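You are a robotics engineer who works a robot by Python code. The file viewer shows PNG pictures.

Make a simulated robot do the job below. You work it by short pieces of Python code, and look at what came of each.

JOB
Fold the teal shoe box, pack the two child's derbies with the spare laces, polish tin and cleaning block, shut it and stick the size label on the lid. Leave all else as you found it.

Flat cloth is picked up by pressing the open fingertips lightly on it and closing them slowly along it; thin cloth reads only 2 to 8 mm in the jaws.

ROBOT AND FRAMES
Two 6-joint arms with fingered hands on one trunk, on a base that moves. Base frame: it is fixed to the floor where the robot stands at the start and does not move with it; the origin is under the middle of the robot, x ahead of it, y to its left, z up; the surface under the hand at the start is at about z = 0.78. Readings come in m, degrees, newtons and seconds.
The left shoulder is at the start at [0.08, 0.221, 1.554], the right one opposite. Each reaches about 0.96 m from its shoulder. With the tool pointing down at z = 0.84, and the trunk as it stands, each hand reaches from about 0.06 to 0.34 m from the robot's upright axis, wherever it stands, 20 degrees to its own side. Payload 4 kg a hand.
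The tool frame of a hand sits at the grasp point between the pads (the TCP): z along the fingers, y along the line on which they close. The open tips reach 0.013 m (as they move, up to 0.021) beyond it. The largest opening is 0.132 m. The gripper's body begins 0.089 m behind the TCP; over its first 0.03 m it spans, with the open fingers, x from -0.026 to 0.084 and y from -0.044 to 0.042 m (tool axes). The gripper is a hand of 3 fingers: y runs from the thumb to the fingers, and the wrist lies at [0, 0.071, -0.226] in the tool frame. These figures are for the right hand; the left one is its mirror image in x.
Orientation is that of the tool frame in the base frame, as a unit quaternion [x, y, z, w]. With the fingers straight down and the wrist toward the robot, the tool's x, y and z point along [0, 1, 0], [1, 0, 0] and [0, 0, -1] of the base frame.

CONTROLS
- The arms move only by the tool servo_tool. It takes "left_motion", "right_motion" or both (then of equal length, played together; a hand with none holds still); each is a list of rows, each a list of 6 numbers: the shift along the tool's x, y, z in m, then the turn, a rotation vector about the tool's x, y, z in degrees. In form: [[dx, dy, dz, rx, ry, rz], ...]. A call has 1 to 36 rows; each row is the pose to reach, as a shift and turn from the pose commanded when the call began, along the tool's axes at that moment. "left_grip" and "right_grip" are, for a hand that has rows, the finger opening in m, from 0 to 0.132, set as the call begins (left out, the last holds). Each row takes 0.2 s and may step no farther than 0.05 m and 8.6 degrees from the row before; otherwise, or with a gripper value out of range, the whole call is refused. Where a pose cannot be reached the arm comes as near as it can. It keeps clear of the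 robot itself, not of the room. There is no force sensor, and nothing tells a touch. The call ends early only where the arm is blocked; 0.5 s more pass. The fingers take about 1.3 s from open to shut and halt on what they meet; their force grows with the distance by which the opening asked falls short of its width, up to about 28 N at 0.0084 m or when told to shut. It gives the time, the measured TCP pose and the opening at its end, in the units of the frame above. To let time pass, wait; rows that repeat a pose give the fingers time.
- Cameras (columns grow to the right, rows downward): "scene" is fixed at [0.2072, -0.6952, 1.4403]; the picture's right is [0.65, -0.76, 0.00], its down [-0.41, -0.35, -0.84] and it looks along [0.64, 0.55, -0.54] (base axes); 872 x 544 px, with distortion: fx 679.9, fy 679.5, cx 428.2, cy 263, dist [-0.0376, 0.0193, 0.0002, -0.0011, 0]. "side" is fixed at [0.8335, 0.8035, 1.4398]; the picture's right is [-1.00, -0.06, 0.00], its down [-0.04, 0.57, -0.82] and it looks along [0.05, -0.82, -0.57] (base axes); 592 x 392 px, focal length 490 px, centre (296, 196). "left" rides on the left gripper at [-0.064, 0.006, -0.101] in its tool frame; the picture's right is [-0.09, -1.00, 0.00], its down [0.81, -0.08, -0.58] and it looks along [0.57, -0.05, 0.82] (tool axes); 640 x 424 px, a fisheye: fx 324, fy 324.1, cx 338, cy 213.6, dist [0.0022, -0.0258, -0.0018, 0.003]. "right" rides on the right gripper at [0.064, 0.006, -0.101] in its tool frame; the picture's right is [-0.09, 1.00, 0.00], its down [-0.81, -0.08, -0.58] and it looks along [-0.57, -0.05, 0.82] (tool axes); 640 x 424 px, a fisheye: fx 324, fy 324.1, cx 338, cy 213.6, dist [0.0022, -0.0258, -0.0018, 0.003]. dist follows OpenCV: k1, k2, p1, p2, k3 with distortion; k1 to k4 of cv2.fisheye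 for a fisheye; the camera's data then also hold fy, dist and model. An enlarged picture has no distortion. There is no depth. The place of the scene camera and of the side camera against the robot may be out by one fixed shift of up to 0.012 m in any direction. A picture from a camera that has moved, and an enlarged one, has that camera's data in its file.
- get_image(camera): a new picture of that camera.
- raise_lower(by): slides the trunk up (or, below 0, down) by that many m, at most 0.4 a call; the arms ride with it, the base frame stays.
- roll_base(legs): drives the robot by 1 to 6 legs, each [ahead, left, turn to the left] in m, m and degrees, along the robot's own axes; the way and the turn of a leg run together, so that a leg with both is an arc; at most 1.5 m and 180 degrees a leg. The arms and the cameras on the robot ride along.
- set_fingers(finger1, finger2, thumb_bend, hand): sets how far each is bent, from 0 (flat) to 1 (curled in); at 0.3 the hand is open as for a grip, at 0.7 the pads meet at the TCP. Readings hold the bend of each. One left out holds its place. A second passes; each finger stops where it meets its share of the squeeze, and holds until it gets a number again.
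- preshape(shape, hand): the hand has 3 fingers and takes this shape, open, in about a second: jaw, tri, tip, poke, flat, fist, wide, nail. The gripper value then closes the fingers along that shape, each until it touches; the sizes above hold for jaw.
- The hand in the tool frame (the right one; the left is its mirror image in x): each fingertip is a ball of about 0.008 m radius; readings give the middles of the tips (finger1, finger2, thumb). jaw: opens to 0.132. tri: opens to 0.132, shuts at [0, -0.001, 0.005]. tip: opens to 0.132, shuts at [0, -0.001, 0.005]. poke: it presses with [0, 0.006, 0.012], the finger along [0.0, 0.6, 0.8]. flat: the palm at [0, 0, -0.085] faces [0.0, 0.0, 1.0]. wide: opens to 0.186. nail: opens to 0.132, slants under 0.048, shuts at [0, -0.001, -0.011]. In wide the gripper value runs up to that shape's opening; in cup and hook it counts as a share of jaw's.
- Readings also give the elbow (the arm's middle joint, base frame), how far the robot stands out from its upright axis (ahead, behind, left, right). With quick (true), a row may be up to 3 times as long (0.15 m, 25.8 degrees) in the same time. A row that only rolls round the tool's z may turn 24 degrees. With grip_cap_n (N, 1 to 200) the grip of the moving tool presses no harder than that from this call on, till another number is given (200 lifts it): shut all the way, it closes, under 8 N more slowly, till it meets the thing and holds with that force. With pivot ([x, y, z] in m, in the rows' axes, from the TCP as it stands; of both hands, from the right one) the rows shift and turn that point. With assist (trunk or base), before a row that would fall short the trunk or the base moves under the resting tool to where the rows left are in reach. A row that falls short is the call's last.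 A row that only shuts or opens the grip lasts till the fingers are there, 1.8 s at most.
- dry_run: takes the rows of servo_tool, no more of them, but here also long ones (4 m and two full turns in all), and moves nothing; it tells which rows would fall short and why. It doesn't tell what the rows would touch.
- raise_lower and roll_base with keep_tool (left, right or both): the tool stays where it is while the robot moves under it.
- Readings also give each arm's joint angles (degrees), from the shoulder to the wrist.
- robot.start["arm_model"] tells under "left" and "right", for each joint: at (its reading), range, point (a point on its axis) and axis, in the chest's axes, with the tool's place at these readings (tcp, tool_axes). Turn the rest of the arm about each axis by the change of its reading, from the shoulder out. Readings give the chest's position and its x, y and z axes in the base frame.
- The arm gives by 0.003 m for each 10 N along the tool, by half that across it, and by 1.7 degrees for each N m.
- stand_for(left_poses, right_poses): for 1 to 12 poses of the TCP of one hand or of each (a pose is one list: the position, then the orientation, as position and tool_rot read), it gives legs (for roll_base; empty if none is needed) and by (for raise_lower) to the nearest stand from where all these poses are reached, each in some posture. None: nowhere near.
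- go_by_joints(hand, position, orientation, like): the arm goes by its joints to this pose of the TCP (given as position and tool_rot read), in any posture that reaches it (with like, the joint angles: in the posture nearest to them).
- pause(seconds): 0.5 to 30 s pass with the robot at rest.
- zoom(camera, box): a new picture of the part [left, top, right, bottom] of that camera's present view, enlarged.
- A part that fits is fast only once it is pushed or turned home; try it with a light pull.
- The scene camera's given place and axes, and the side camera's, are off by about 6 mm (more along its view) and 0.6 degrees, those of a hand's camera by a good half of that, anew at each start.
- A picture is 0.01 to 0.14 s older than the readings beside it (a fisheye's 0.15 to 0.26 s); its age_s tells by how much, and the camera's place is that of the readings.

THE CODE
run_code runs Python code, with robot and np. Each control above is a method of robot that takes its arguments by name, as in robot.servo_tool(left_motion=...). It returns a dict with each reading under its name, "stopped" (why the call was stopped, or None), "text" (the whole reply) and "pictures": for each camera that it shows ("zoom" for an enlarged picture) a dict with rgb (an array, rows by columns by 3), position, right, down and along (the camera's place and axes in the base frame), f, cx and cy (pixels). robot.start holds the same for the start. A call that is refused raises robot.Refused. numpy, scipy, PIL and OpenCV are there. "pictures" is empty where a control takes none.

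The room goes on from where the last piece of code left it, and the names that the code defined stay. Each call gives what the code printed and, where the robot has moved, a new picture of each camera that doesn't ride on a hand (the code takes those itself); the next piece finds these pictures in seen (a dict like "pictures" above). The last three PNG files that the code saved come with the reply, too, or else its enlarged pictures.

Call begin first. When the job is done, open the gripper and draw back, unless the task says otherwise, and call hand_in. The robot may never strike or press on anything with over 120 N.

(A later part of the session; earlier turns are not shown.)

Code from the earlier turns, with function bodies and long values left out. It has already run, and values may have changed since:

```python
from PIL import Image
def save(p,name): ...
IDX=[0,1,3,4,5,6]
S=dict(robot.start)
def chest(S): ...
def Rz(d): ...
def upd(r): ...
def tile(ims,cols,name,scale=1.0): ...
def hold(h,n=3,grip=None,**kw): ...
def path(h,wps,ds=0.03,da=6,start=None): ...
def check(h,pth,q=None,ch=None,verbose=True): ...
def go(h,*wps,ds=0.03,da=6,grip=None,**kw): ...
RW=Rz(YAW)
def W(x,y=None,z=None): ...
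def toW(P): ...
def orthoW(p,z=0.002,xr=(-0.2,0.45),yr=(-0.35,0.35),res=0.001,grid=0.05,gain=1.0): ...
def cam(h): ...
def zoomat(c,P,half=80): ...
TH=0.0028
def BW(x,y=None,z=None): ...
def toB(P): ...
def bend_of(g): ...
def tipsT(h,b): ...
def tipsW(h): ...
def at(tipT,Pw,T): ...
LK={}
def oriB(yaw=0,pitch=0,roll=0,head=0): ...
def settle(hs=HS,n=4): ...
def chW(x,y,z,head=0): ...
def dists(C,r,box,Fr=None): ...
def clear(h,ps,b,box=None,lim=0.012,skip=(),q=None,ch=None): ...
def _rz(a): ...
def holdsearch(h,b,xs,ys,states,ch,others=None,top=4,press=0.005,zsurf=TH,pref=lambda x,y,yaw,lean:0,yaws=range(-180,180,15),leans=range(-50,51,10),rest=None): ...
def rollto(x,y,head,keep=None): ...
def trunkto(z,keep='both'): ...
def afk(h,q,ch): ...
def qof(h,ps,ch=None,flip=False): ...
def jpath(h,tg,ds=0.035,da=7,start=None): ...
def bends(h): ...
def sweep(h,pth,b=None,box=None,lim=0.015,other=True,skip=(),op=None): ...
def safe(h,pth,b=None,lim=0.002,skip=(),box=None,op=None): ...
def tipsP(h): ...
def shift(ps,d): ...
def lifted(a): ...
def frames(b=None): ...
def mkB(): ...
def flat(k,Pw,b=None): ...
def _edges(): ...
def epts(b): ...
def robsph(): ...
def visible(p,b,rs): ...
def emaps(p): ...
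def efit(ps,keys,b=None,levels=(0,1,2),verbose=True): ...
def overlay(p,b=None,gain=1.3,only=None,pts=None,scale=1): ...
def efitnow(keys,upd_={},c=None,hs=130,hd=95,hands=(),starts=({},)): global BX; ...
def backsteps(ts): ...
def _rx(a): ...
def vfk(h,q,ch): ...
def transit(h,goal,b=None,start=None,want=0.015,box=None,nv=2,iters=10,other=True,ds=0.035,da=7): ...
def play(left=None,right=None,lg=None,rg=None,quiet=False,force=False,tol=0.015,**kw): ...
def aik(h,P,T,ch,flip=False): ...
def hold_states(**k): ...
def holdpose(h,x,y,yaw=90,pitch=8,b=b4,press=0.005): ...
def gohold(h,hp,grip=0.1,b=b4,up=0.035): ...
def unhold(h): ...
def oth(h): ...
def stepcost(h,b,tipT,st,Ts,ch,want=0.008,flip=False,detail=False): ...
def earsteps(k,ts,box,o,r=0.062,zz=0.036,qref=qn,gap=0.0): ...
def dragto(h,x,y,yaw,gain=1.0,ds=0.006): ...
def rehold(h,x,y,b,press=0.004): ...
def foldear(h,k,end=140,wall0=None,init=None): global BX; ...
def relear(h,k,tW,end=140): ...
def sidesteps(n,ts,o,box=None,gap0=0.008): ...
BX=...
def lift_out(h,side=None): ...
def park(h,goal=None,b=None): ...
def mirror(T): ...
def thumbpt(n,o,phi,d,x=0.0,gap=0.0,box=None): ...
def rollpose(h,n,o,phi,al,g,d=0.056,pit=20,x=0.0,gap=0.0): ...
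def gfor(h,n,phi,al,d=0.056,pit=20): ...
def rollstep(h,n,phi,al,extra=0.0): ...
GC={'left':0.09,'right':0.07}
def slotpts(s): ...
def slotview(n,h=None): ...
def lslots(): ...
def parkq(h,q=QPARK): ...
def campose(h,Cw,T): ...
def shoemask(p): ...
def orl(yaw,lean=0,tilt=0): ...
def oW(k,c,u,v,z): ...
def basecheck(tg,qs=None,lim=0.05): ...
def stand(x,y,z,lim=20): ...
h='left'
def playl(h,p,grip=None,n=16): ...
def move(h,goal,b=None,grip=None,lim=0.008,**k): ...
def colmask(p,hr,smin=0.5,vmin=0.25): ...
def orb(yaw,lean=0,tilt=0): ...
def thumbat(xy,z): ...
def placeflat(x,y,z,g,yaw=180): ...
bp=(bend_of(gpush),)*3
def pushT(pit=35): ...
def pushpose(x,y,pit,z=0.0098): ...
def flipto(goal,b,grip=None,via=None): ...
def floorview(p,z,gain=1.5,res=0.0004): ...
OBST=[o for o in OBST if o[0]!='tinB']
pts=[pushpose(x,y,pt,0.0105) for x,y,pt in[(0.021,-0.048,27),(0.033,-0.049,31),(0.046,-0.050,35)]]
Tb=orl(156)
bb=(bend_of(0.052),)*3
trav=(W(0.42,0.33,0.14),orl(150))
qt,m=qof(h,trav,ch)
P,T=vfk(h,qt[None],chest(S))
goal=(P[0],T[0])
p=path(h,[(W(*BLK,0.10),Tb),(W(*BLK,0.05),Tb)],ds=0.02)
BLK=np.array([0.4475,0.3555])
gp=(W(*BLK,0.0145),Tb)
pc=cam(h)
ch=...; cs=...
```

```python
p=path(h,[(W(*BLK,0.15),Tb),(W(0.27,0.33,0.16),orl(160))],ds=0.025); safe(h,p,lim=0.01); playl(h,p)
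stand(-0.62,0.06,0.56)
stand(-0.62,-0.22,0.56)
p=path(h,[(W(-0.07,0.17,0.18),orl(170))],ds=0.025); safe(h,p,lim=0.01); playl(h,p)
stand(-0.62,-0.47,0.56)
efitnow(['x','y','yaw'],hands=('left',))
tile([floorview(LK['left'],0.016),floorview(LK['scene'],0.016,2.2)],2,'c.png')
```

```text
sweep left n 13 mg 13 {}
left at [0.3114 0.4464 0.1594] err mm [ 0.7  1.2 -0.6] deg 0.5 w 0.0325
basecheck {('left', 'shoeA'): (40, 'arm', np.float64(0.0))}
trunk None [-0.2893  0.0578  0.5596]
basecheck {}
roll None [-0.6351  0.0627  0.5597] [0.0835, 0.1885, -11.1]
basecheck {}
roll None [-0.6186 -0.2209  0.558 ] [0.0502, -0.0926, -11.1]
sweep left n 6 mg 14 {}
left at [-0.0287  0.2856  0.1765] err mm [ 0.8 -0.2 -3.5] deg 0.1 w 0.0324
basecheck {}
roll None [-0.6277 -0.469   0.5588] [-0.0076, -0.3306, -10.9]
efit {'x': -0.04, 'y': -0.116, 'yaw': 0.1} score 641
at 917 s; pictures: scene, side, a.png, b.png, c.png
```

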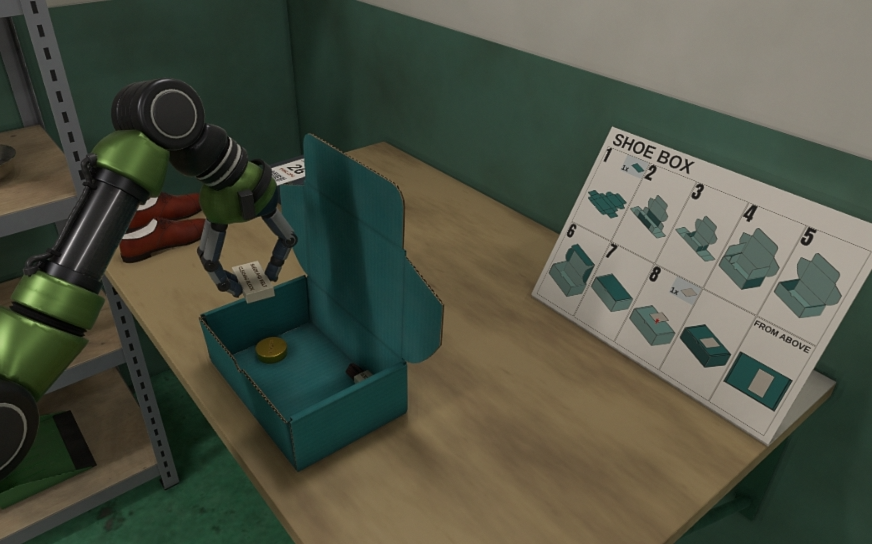

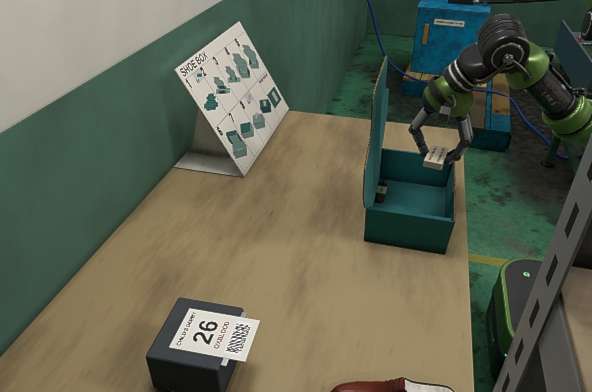

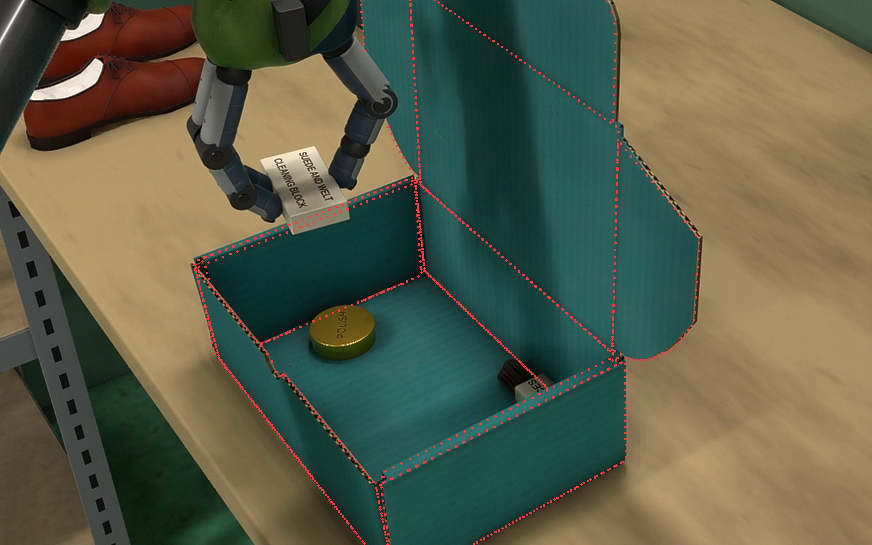

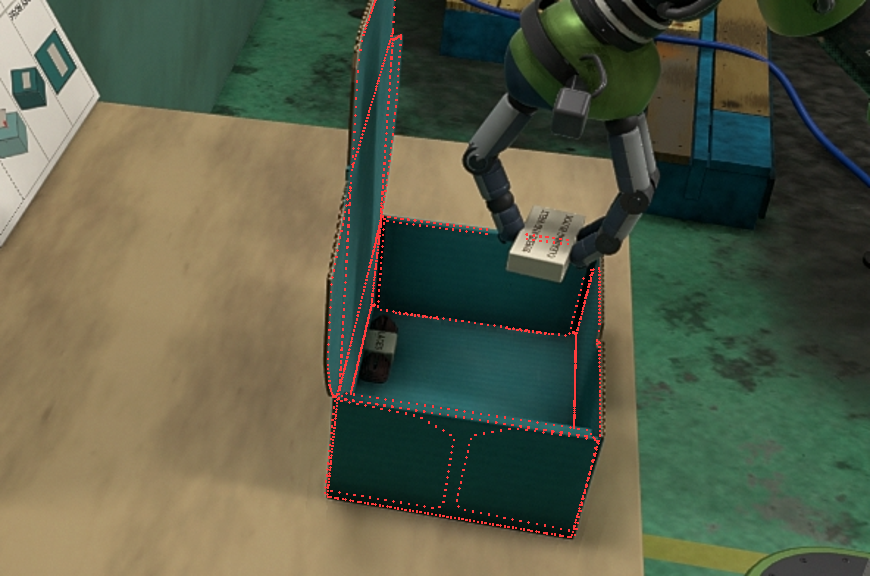

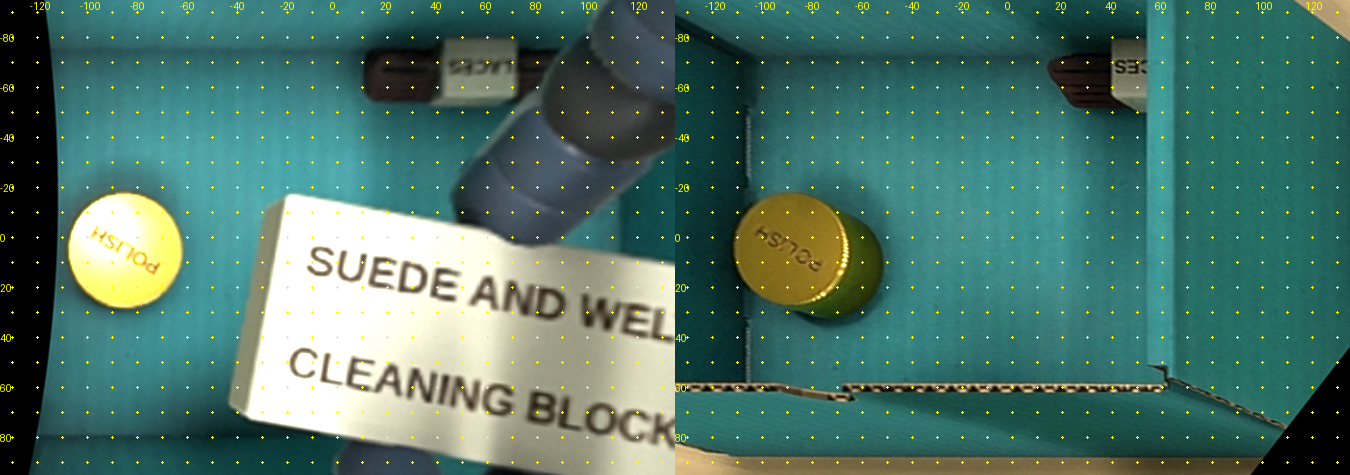

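```python
x,y=0.013,0.0235
over=(BW(x-0.015,y,0.125),orb(180)); dn=(BW(x,y,0.0148+TH),orb(180))
p=path(h,[over,shift(dn,[0,0,0.03])],ds=0.025); check(h,p+[dn]); w=sweep(h,p+[dn],(bend_of(0.046),)*3,lim=0.015)
playl(h,p); settle(h,2); go(h,dn,ds=0.006); hold(h,4,0.045); GC[h]=0.045; print(S[h+'_width'],toB(tipsP(h)).round(4))
go(h,shift(dn,[0,0,0.03]),ds=0.01,quiet=True); go(h,over,ds=0.025,quiet=True)
efitnow(['x','y','yaw'],hands=('left',))
tile([floorview(LK['left'],0.017),floorview(LK['scene'],0.017,2.2)],2,'c.png')
```

```text
check left n 8 margin 9@2 err 0.0000 maxstep 5 [ 18.  16.   0.  86.  13. -64. 160.]
sweep left n 8 mg 9 {'lid': (4, 'th.1', 6), 'B': (4, 'th.1', 7), 'table': (4, 'f1.3tip', 7), 'base': (2, 'f1.3tip', 7)}
left at [0.0113 0.0232 0.0481] err mm [-1.7 -0.3  0.5] deg 0.3 w 0.0324
settle {'left': [0.1, 0.5, -0.4]}
left at [0.0145 0.0238 0.0188] err mm [1.5 0.3 1.2] deg 0.4 w 0.0324
0.0448 [[-0.0149  0.0354  0.0138]
 [-0.0151  0.011   0.0136]
 [ 0.0455  0.0233  0.0148]]
efit {'x': -0.04, 'y': -0.1158, 'yaw': 0.0} score 686
at 927 s; pictures: scene, side, a.png, b.png, c.png
```

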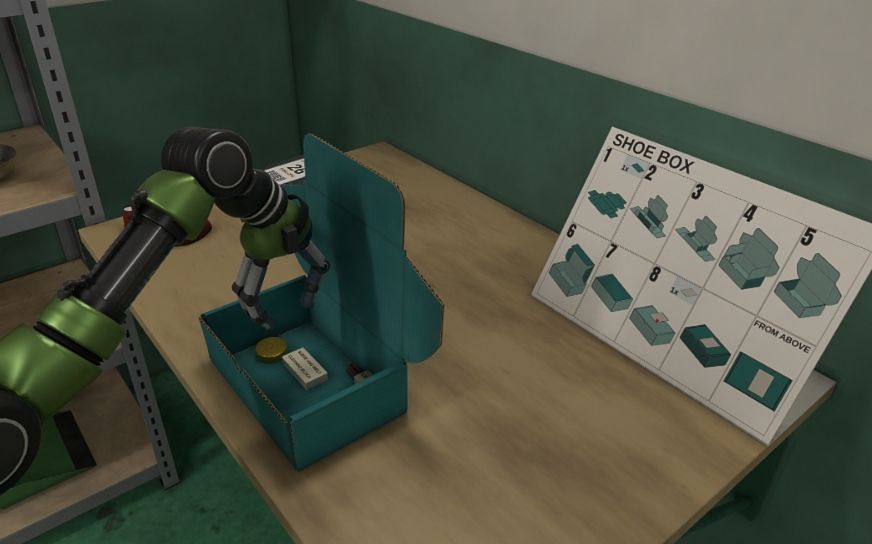

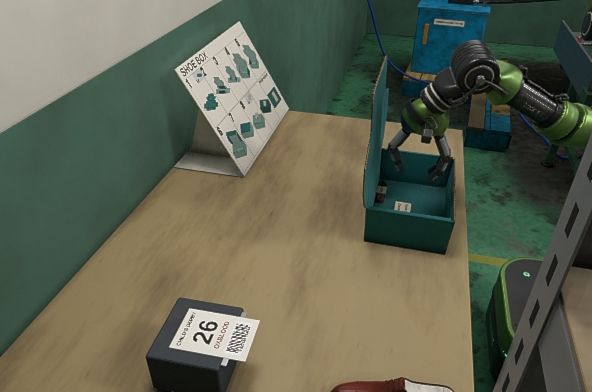

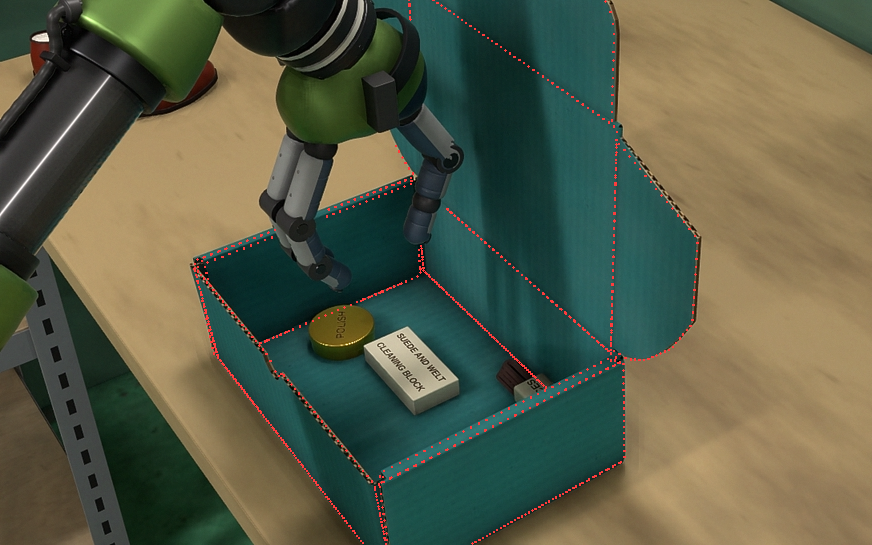

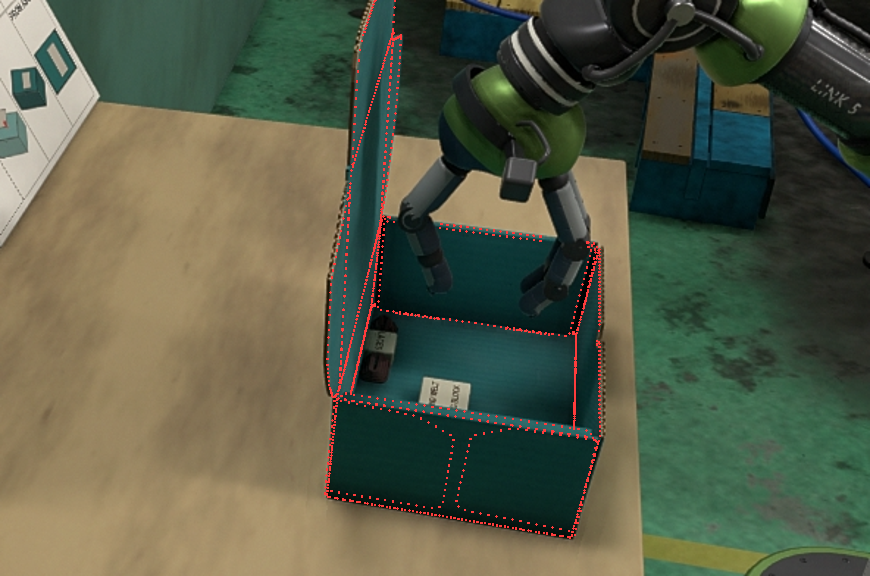

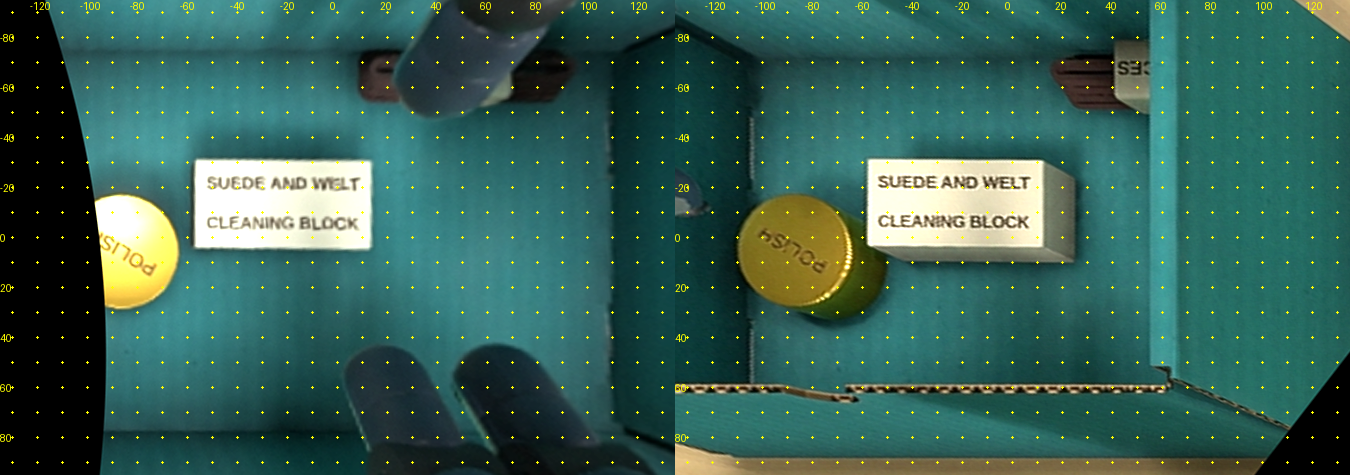

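```python
g2=0.026; b2=(bend_of(g2),)*3; t2=tipsT('left',b2); mid2=(t2[0]+t2[2])/2
def push2(x,y,pit,head=0,zlow=0.0128):
    d=t2[0]-t2[2]; a=np.degrees(np.arctan2(d[0],d[1])); Ts=[oriB(90,pit,0,head)@Rz(s*a) for s in(1,-1)]
    T=min(Ts,key=lambda T:abs(((RW@Rz(BX['yaw']+head)).T@T@d)[0])); P,T=at(mid2,BW(x,y,0.02),T)
    P=P+[0,0,zlow-toB(P+t2@T.T)[:,2].min()]; return P,T
pts=[push2(*v) for v in[(-0.019,0.019,9,4),(-0.012,0.020,9,9),(0.0,0.022,11,13),(0.012,0.025,13,13),(0.024,0.028,17,9),(0.031,0.030,19,3),(0.0355,0.031,20,0)]]
for cs in[(-0.628,-0.469,0.559),(-0.63,-0.25,0.56)]:
  ch=chW(*cs)
  for ps in pts: print(toB(ps[0]+t2@ps[1].T).round(3).tolist(),qof(h,ps,ch)[1].round(),clear(h,ps,b2,None,0.025,skip=('base','table')))
```

```text
[[-0.02, 0.041, 0.016], [-0.043, 0.033, 0.013], [-0.018, -0.003, 0.017]] 18.0 {'F': (15, 'f2.1')}
[[-0.015, 0.042, 0.016], [-0.037, 0.032, 0.013], [-0.009, -0.002, 0.017]] 22.0 {'F': (19, 'f2.1')}
[[-0.005, 0.044, 0.017], [-0.026, 0.033, 0.013], [0.005, 0.0, 0.018]] 27.0 {}
[[0.007, 0.047, 0.018], [-0.013, 0.036, 0.013], [0.017, 0.003, 0.019]] 29.0 {}
[[0.021, 0.05, 0.02], [-0.0, 0.04, 0.013], [0.027, 0.006, 0.021]] 29.0 {'lid': (20, 'cam')}
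[[0.03, 0.052, 0.02], [0.008, 0.045, 0.013], [0.032, 0.008, 0.021]] 26.0 {'lid': (15, 'cam')}
[[0.036, 0.053, 0.021], [0.014, 0.047, 0.013], [0.035, 0.009, 0.022]] 25.0 {'lid': (12, 'cam')}
[[-0.02, 0.041, 0.016], [-0.043, 0.033, 0.013], [-0.018, -0.003, 0.017]] 34.0 {'F': (15, 'f2.1')}
[[-0.015, 0.042, 0.016], [-0.037, 0.032, 0.013], [-0.009, -0.002, 0.017]] 37.0 {'F': (19, 'f2.1')}
[[-0.005, 0.044, 0.017], [-0.026, 0.033, 0.013], [0.005, 0.0, 0.018]] 40.0 {}
[[0.007, 0.047, 0.018], [-0.013, 0.036, 0.013], [0.017, 0.003, 0.019]] 42.0 {}
[[0.021, 0.05, 0.02], [-0.0, 0.04, 0.013], [0.027, 0.006, 0.021]] 43.0 {'lid': (20, 'cam')}
[[0.03, 0.052, 0.02], [0.008, 0.045, 0.013], [0.032, 0.008, 0.021]] 42.0 {'lid': (15, 'cam')}
[[0.036, 0.053, 0.021], [0.014, 0.047, 0.013], [0.035, 0.009, 0.022]] 41.0 {'lid': (12, 'cam')}
at 927 s; pictures: none, as the robot has not moved
```

```python
pts=[push2(*v,zlow=0.0126) for v in[(-0.019,0.019,7,4),(-0.012,0.020,7,9),(0.0,0.022,8,13),(0.012,0.025,10,13),(0.024,0.028,14,9),(0.031,0.030,16.5,3),(0.0355,0.031,17.5,0)]]
hi=shift(pts[0],[0.0,0,0.115])
hold(h,2,g2); GC[h]=g2
p=transit(h,hi,b2)+path(h,[shift(pts[0],[0,0,0.025])],start=hi,ds=0.025); safe(h,p+pts,b2,lim=0.003,skip=('base','table'))
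playl(h,p); settle(h,2); go(h,pts[0],ds=0.008); print(toB(tipsP(h)).round(4))
go(h,*pts[1:],ds=0.005,da=3); print(toB(tipsP(h)).round(4))
go(h,shift(pts[-1],[-0.008,0.0,0.004]),shift(pts[-1],[-0.02,0.0,0.05]),(BW(-0.01,0.03,0.13),oriB(90,25)),ds=0.02,quiet=True); hold(h,4,0.1); GC[h]=0.1
efitnow(['x','y','yaw'],hands=('left',))
tile([floorview(LK['left'],0.017),floorview(LK['scene'],0.017,2.2)],2,'c.png')
```

```text
sweep left n 23 mg 5 {'lid': (6, 'cam', 22)}
left at [-0.024   0.0159  0.0455] err mm [ 1.3 -1.5  0.8] deg 0.3 w 0.0248
settle {'left': [0.3, -0.9, 1.3]}
left at [-0.0239  0.0174  0.0199] err mm [ 1.4 -0.   0.2] deg 0.2 w 0.0247
[[-0.0192  0.0408  0.0152]
 [-0.0422  0.0335  0.0125]
 [-0.0161 -0.0035  0.0168]]
left at [0.0287 0.0305 0.0225] err mm [ 0.2  0.6 -0. ] deg 0.2 w 0.0259
[[0.0357 0.0536 0.019 ]
 [0.0138 0.047  0.0121]
 [0.0356 0.0092 0.0207]]
efit {'x': -0.0395, 'y': -0.1148, 'yaw': 0.1} score 700
at 943 s; pictures: scene, side, a.png, b.png, c.png
```

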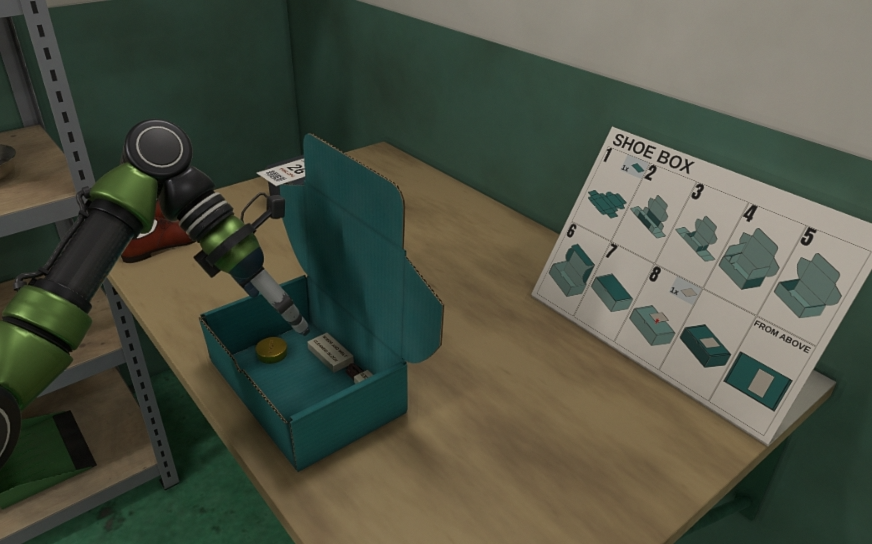

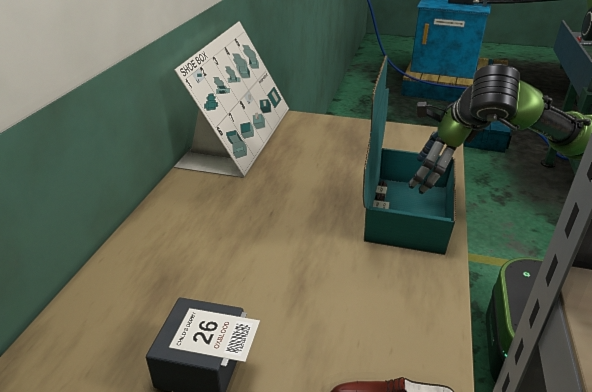

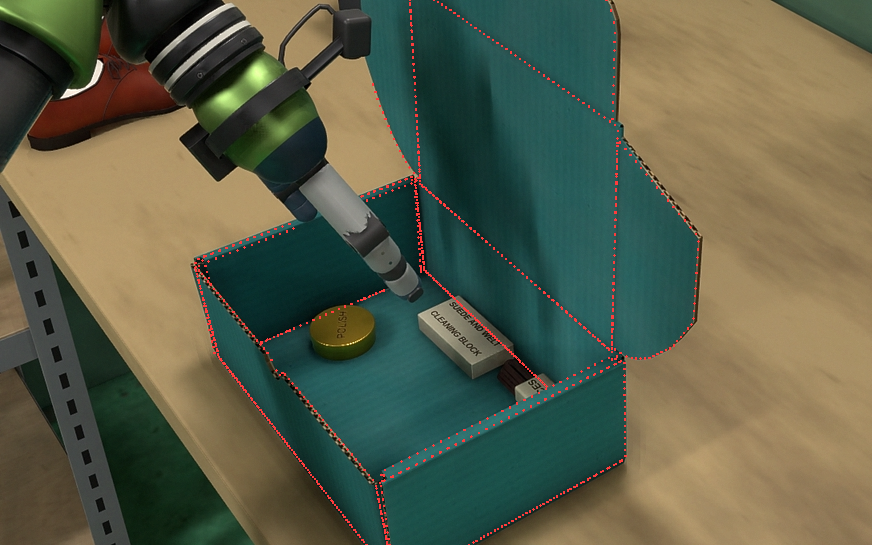

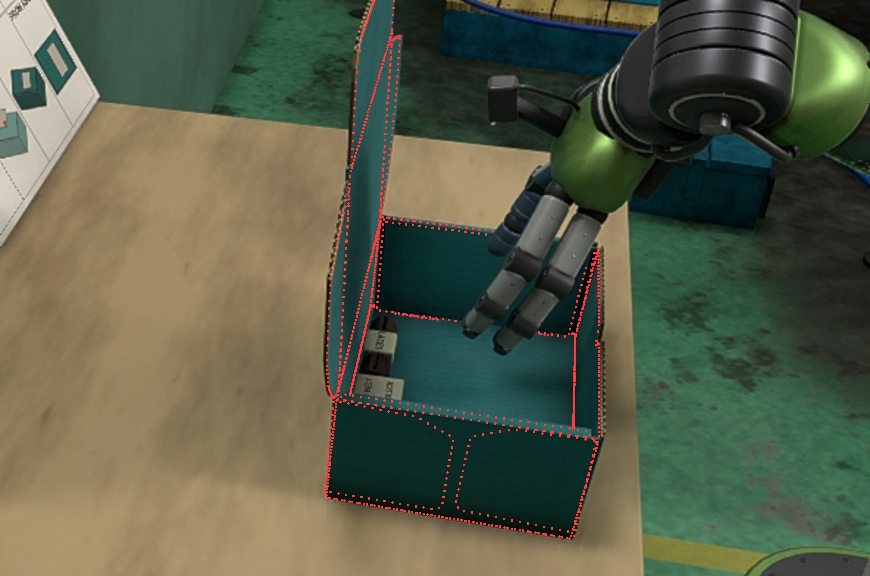

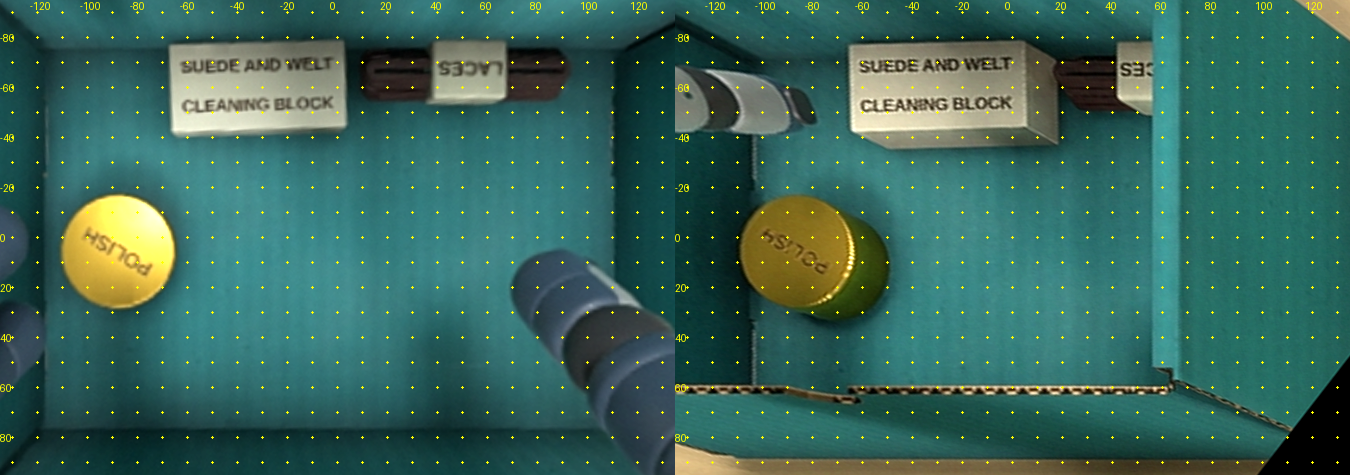

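```python
SA=np.array([-0.063,0.3772]); yA=5.4
for lean in(0,-8,-15):
    for cs in[(-0.62,0.0,0.58),(-0.62,0.08,0.58),(-0.66,0.08,0.56)]:
        ch=chW(*cs); o=[]
        for z in(0.039,0.15):
            ps=(W(*SA,z),orl(90+yA,lean)); q,m=qof(h,ps,ch); o.append((round(m),clear(h,ps,(bend_of(0.06),)*3,None,0.02,q=q,ch=ch,skip=('shoeA',))))
        print(lean,cs,o)
    ch=chW(-0.62,-0.49,0.56); print('  place',[qof(h,(BW(-0.02,-0.035,z),orb(180,lean)),ch)[0][6].round() for z in(0.042,0.16)])
```

```text
0 (-0.62, 0.0, 0.58) [(6, {'shoeB': (12, 'f1.2')}), (-7, {})]
0 (-0.62, 0.08, 0.58) [(9, {'shoeB': (12, 'f1.2')}), (-3, {})]
0 (-0.66, 0.08, 0.56) [(10, {'shoeB': (12, 'f1.2')}), (-2, {})]
  place [np.float64(164.0), np.float64(167.0)]
-8 (-0.62, 0.0, 0.58) [(9, {'shoeB': (13, 'f1.2')}), (-3, {})]
-8 (-0.62, 0.08, 0.58) [(14, {'shoeB': (13, 'f1.2')}), (1, {})]
-8 (-0.66, 0.08, 0.56) [(14, {'shoeB': (13, 'f1.2')}), (2, {})]
  place [np.float64(165.0), np.float64(166.0)]
-15 (-0.62, 0.0, 0.58) [(13, {'shoeB': (14, 'f1.2')}), (1, {})]
-15 (-0.62, 0.08, 0.58) [(18, {'shoeB': (14, 'f1.2')}), (5, {})]
-15 (-0.66, 0.08, 0.56) [(18, {'shoeB': (14, 'f1.2')}), (6, {})]
  place [np.float64(167.0), np.float64(165.0)]
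at 943 s; pictures: none, as the robot has not moved
```

```python
for lean in(-8,-12):
    for cs in[(-0.58,0.08,0.66),(-0.56,0.08,0.68),(-0.60,0.1,0.64),(-0.54,0.1,0.70)]:
        ch=chW(*cs); o=[]
        for z in(0.039,0.12):
            ps=(W(*SA,z),orl(90+yA,lean)); q,m=qof(h,ps,ch); o.append((round(m),q[IDX].round().astype(int).tolist(),clear(h,ps,(bend_of(0.06),)*3,None,0.05,q=q,ch=ch,skip=('shoeA','shoeB','table'))))
        print(lean,cs,o)
```

```text
-8 (-0.58, 0.08, 0.66) [(21, [20, 7, 83, 41, -94, 75], {'shelf': (48, 'wrist')}), (11, [20, 8, 97, 42, -104, 84], {'shelf': (48, 'wrist')})]
-8 (-0.56, 0.08, 0.68) [(23, [21, 5, 83, 40, -92, 72], {'shelf': (48, 'wrist')}), (12, [21, 4, 97, 42, -103, 81], {'shelf': (48, 'wrist')})]
-8 (-0.6, 0.1, 0.64) [(21, [16, 9, 84, 41, -94, 79], {'shelf': (48, 'wrist')}), (11, [16, 10, 97, 42, -104, 88], {'shelf': (48, 'wrist')})]
-8 (-0.54, 0.1, 0.7) [(26, [19, 1, 84, 41, -89, 72], {'shelf': (48, 'wrist')}), (15, [19, 0, 99, 41, -100, 81], {'shelf': (48, 'wrist')})]
-12 (-0.58, 0.08, 0.66) [(24, [20, 5, 86, 41, -91, 72], {'shelf': (50, 'wrist')}), (14, [20, 5, 99, 42, -101, 81], {'shelf': (50, 'wrist')})]
-12 (-0.56, 0.08, 0.68) [(25, [21, 2, 86, 41, -90, 69], {'shelf': (50, 'wrist')}), (15, [21, 2, 99, 42, -100, 78], {'shelf': (50, 'wrist')})]
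-12 (-0.6, 0.1, 0.64) [(24, [17, 7, 87, 41, -91, 76], {'shelf': (50, 'wrist')}), (14, [17, 8, 99, 42, -101, 85], {'shelf': (50, 'wrist')})]
-12 (-0.54, 0.1, 0.7) [(28, [19, -1, 86, 42, -87, 69], {'shelf': (50, 'wrist')}), (18, [19, -2, 101, 42, -97, 78], {'shelf': (50, 'wrist')})]
at 943 s; pictures: none, as the robot has not moved
```

```python
p=path(h,[(BW(-0.04,0.08,0.18),oriB(100,25))]); safe(h,p,lim=0.01); playl(h,p)
stand(-0.62,-0.2,0.66)
move(h,(W(-0.06,0.08,0.22),orl(105,-20)),lim=0.012)
stand(-0.59,0.08,0.66)
TA=orl(90+yA,-8); bA=(bend_of(0.066),)*3
p=path(h,[(W(*SA,0.15),orl(100,-20)),(W(*SA,0.105),TA)],ds=0.025); safe(h,p,lim=0.01); playl(h,p,0.10); settle(h,2); upd(robot.pause(seconds=0.5))
pc=cam(h); save(pc,'b.png'); tile([orthoW(pc,z,(-0.15,0.05),(0.33,0.43),0.0003,0.01,1.3) for z in(0.012,0.035,0.05)],3,'a.png'); print(toW(pc['position']))
```

```text
sweep left n 3 mg 1 {}
left at [-0.0386  0.0815  0.1783] err mm [ 1.4  1.5 -1.7] deg 0.1 w 0.0994
basecheck {}
trunk None [-0.6256 -0.4641  0.6576]
basecheck {}
roll None [-0.6228 -0.2012  0.6563] [0.0462, -0.0683, -10.7]
sweep left n 9 mg 7 {}
left at [-0.0185  0.1948  0.2182] err mm [ 1.6  0.  -1.8] deg 0.6 w 0.0994
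basecheck {}
roll None [-0.5928  0.0797  0.6573] [0.1299, 0.198, -11.5]
sweep left n 7 mg 13 {}
left at [-0.0223  0.4913  0.1042] err mm [ 0.3 -0.7 -0.8] deg 0.4 w 0.0994
settle {'left': [-0.1, -0.1, 0.4]}
[-0.0132  0.3855  0.2138]
at 958 s; pictures: scene, side, b.png, a.png
```

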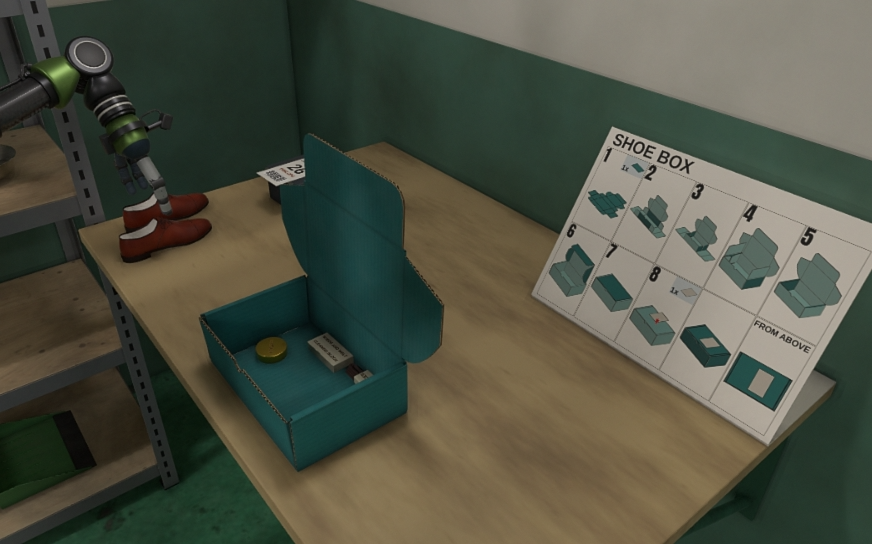

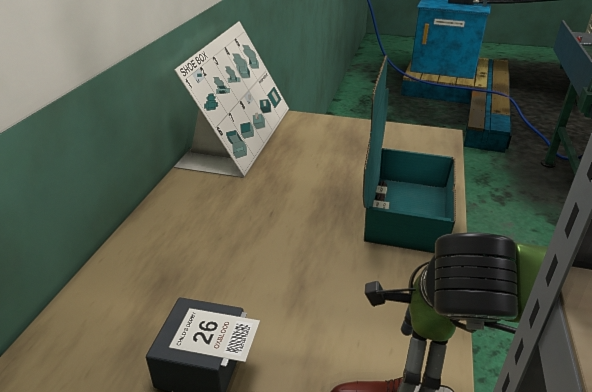

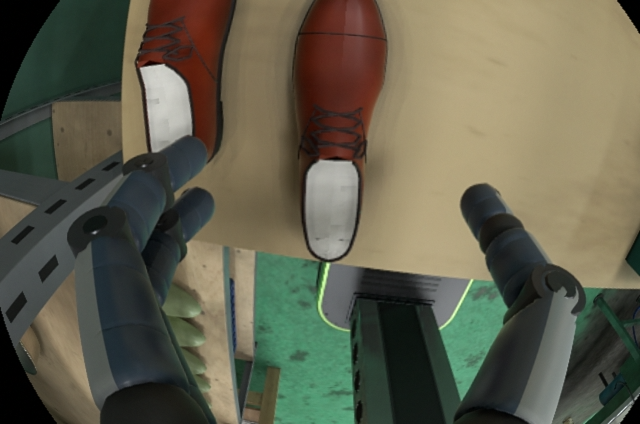

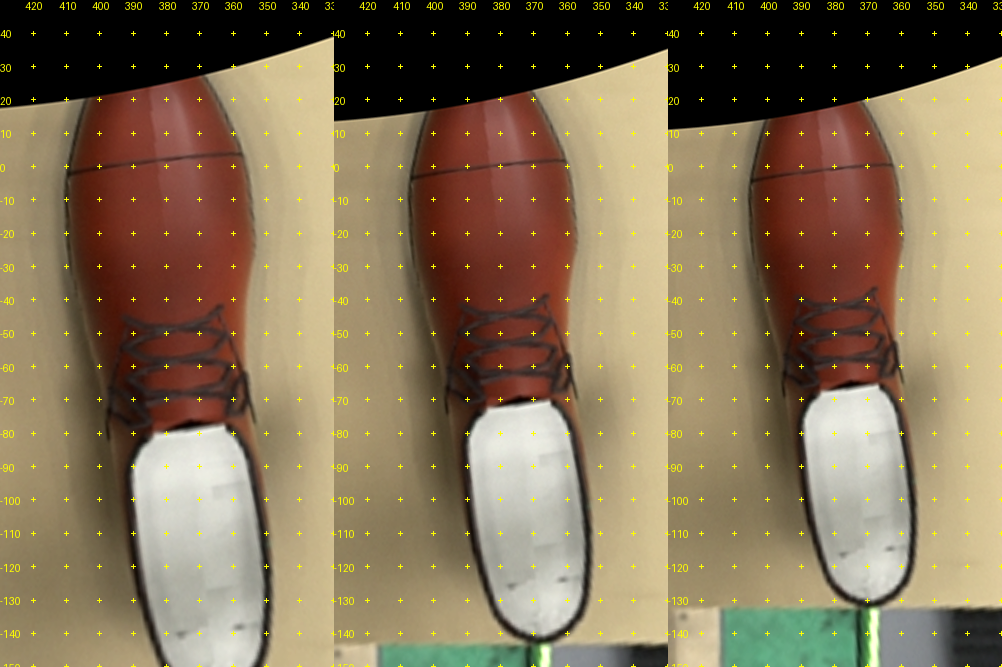

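```python
TA=orl(99,-8); gp=(W(*SA,0.037),TA)
hold(h,3,0.062); GC[h]=0.062
go(h,(W(*SA,0.08),TA),gp,ds=0.012); print(tipsW(h).round(4))
hold(h,8,0.0,grip_cap_n=14); print('w',S[h+'_width'],tipsW(h).round(4))
pc0=cam(h)
go(h,(W(*SA,0.06),TA),ds=0.006); print('w',S[h+'_width']); upd(robot.pause(seconds=0.5))
pc=cam(h); tile([Image.fromarray(np.asarray(q_['rgb']).astype(np.uint8)) for q_ in(pc0,pc)],2,'a.png'); zs=zoomat('scene',W(-0.05,0.38,0.05),46); overlay(zs,gain=1.6,only=['base']).save('b.png')
```

```text
left at [-0.0226  0.4919  0.0362] err mm [ 0.  -0.1 -0.8] deg 0.6 w 0.0618
[[-0.0563  0.417   0.0334]
 [-0.08    0.4141  0.0305]
 [-0.0558  0.3376  0.0319]]
w 0.0343 [[-0.0548  0.4031  0.0327]
 [-0.0787  0.4009  0.0304]
 [-0.0588  0.3521  0.0325]]
left at [-0.0228  0.4919  0.0589] err mm [-0.2 -0.  -1.1] deg 0.6 w 0.0344
w 0.0344
at 967 s; pictures: scene, side, a.png, b.png
```

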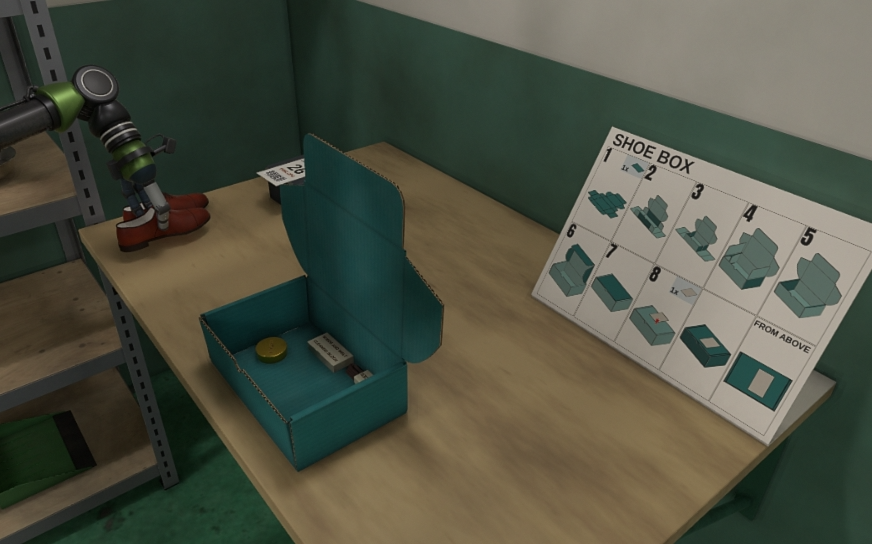

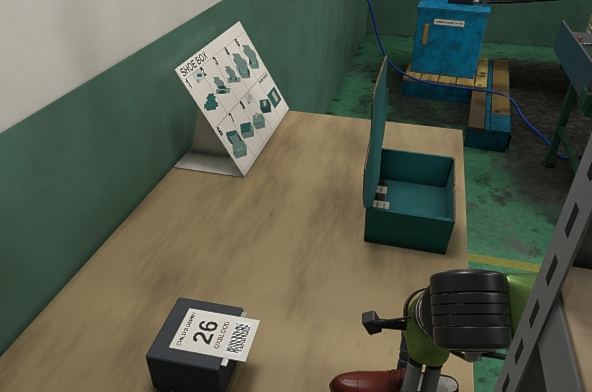

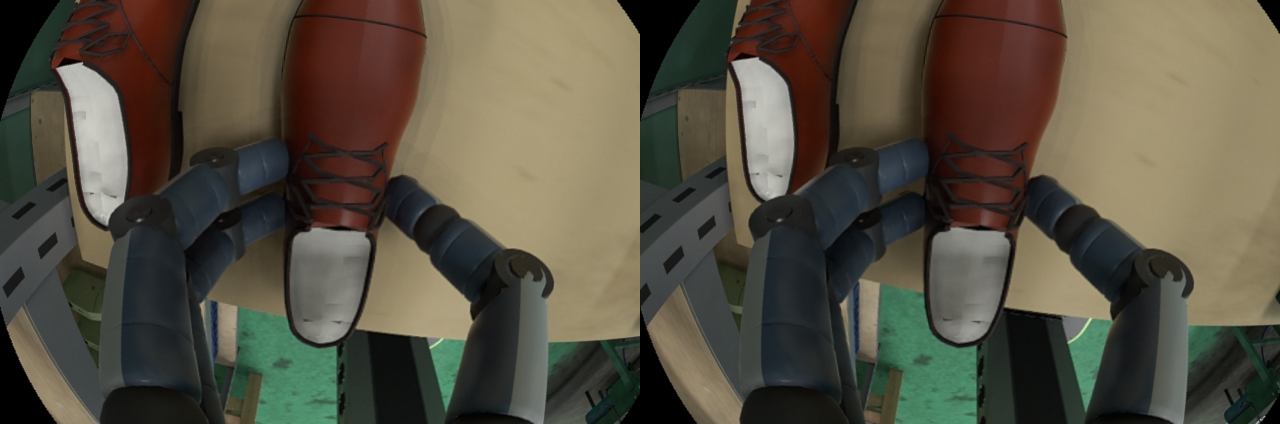

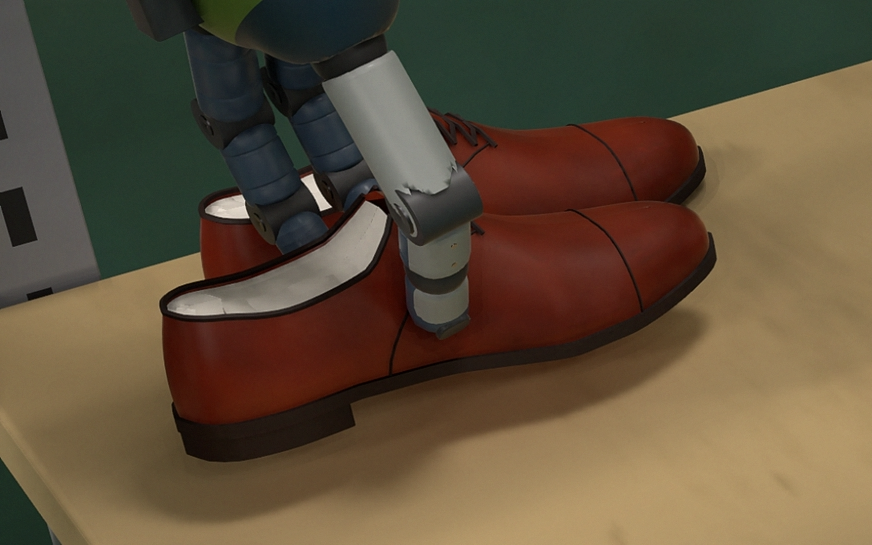

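```python
tile([orthoW(pc0,z,(-0.15,0.05),(0.33,0.43),0.0003,0.01,1.3) for z in(0.012,0.035,0.05)],3,'a.png'); print(toW(pc0['position']))
```

```text
[-0.0148  0.3896  0.1451]
at 967 s; pictures: a.png
```

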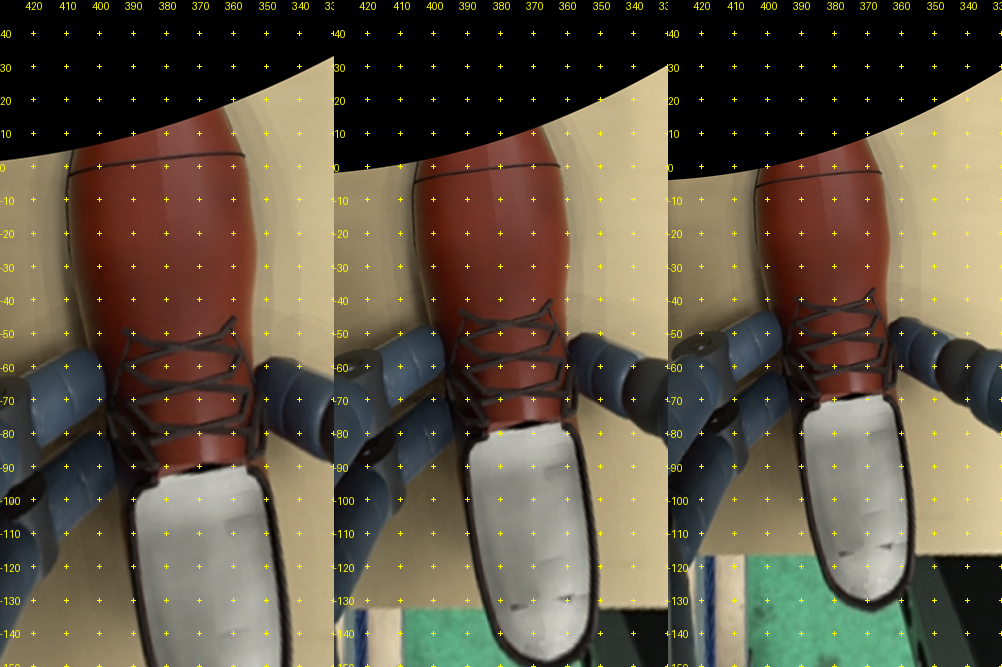

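```python
OBST=[o for o in OBST if o[0]!='shoeA']
def shoepts(ps0,heel,yaw):
    "hull points of a standing shoe, in the tool frame of the grip pose ps0"
    s=np.array([0,5,20,45,70,95,120,140,160,173])/1000; w=np.array([0,12,21,21,21,25,29,27,17,0])/1000; ht=np.array([52,53,50,50,66,57,45,40,32,18])/1000
    L=[(a,k*b_,z) for a,b_,t in zip(s,w,ht) for k,z in((1,0),(-1,0),(1,0.02),(-1,0.02),(0.6,t),(-0.6,t))]
    Pw=W(np.array(L)@Rz(yaw).T+[heel[0],heel[1],0]); return (Pw-ps0[0])@ps0[1]
def loadgap(pts,pth,skip=('base','table')):
    w={}
    for i,ps in enumerate(pth):
        for k,d in dists(toW(ps[0]+pts@ps[1].T),np.zeros(len(pts)),None).items():
            if k not in skip and d.min()<0.03 and (k not in w or d.min()*1000<w[k][0]): w[k]=(round(d.min()*1000),i)
    print('load',w); return w
PA=shoepts(gp,(-0.1355,0.3695),5.8)
p=path(h,[(W(*SA,0.125),TA),(W(-0.07,0.33,0.15),orl(115,-8)),(W(-0.085,0.30,0.19),orl(150,-8))],ds=0.02,da=5); check(h,p); loadgap(PA,p); safe(h,p,lim=0.01); playl(h,p)
print(S[h+'_width'])
stand(-0.61,-0.15,0.62)
p=path(h,[(W(-0.085,0.25,0.19),orl(180,-8))],ds=0.02,da=5); check(h,p); loadgap(PA,p); safe(h,p,lim=0.01); playl(h,p)
stand(-0.61,-0.55,0.58)
efitnow(['x','y','yaw'])
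```

```text
check left n 15 margin 13@3 err 0.0000 maxstep 6 [  1.  -0.   0. 119.  14. -80. 148.]
load {}
sweep left n 15 mg 13 {}
left at [-0.0443  0.4142  0.1871] err mm [ 0.5 -0.6 -2.9] deg 0.4 w 0.0345
0.0345
basecheck {}
roll None [-0.6106 -0.1563  0.6576] [0.0668, -0.0311, -11.4]
basecheck {}
trunk None [-0.6121 -0.1567  0.6218]
check left n 10 margin 15@9 err 0.0000 maxstep 2 [ 22.  10.   0. 113.   8. -83. 157.]
load {}
sweep left n 10 mg 15 {}
left at [-0.0424  0.3626  0.189 ] err mm [ 2.5 -2.2 -1. ] deg 0.4 w 0.0342
basecheck {}
roll None [-0.612  -0.5552  0.6238] [-0.0123, -0.4217, -11.3]
basecheck {}
trunk None [-0.6121 -0.553   0.578 ]
efit {'x': -0.0397, 'y': -0.1153, 'yaw': 0.0} score 487
at 982 s; pictures: scene, side, a.png, b.png
```

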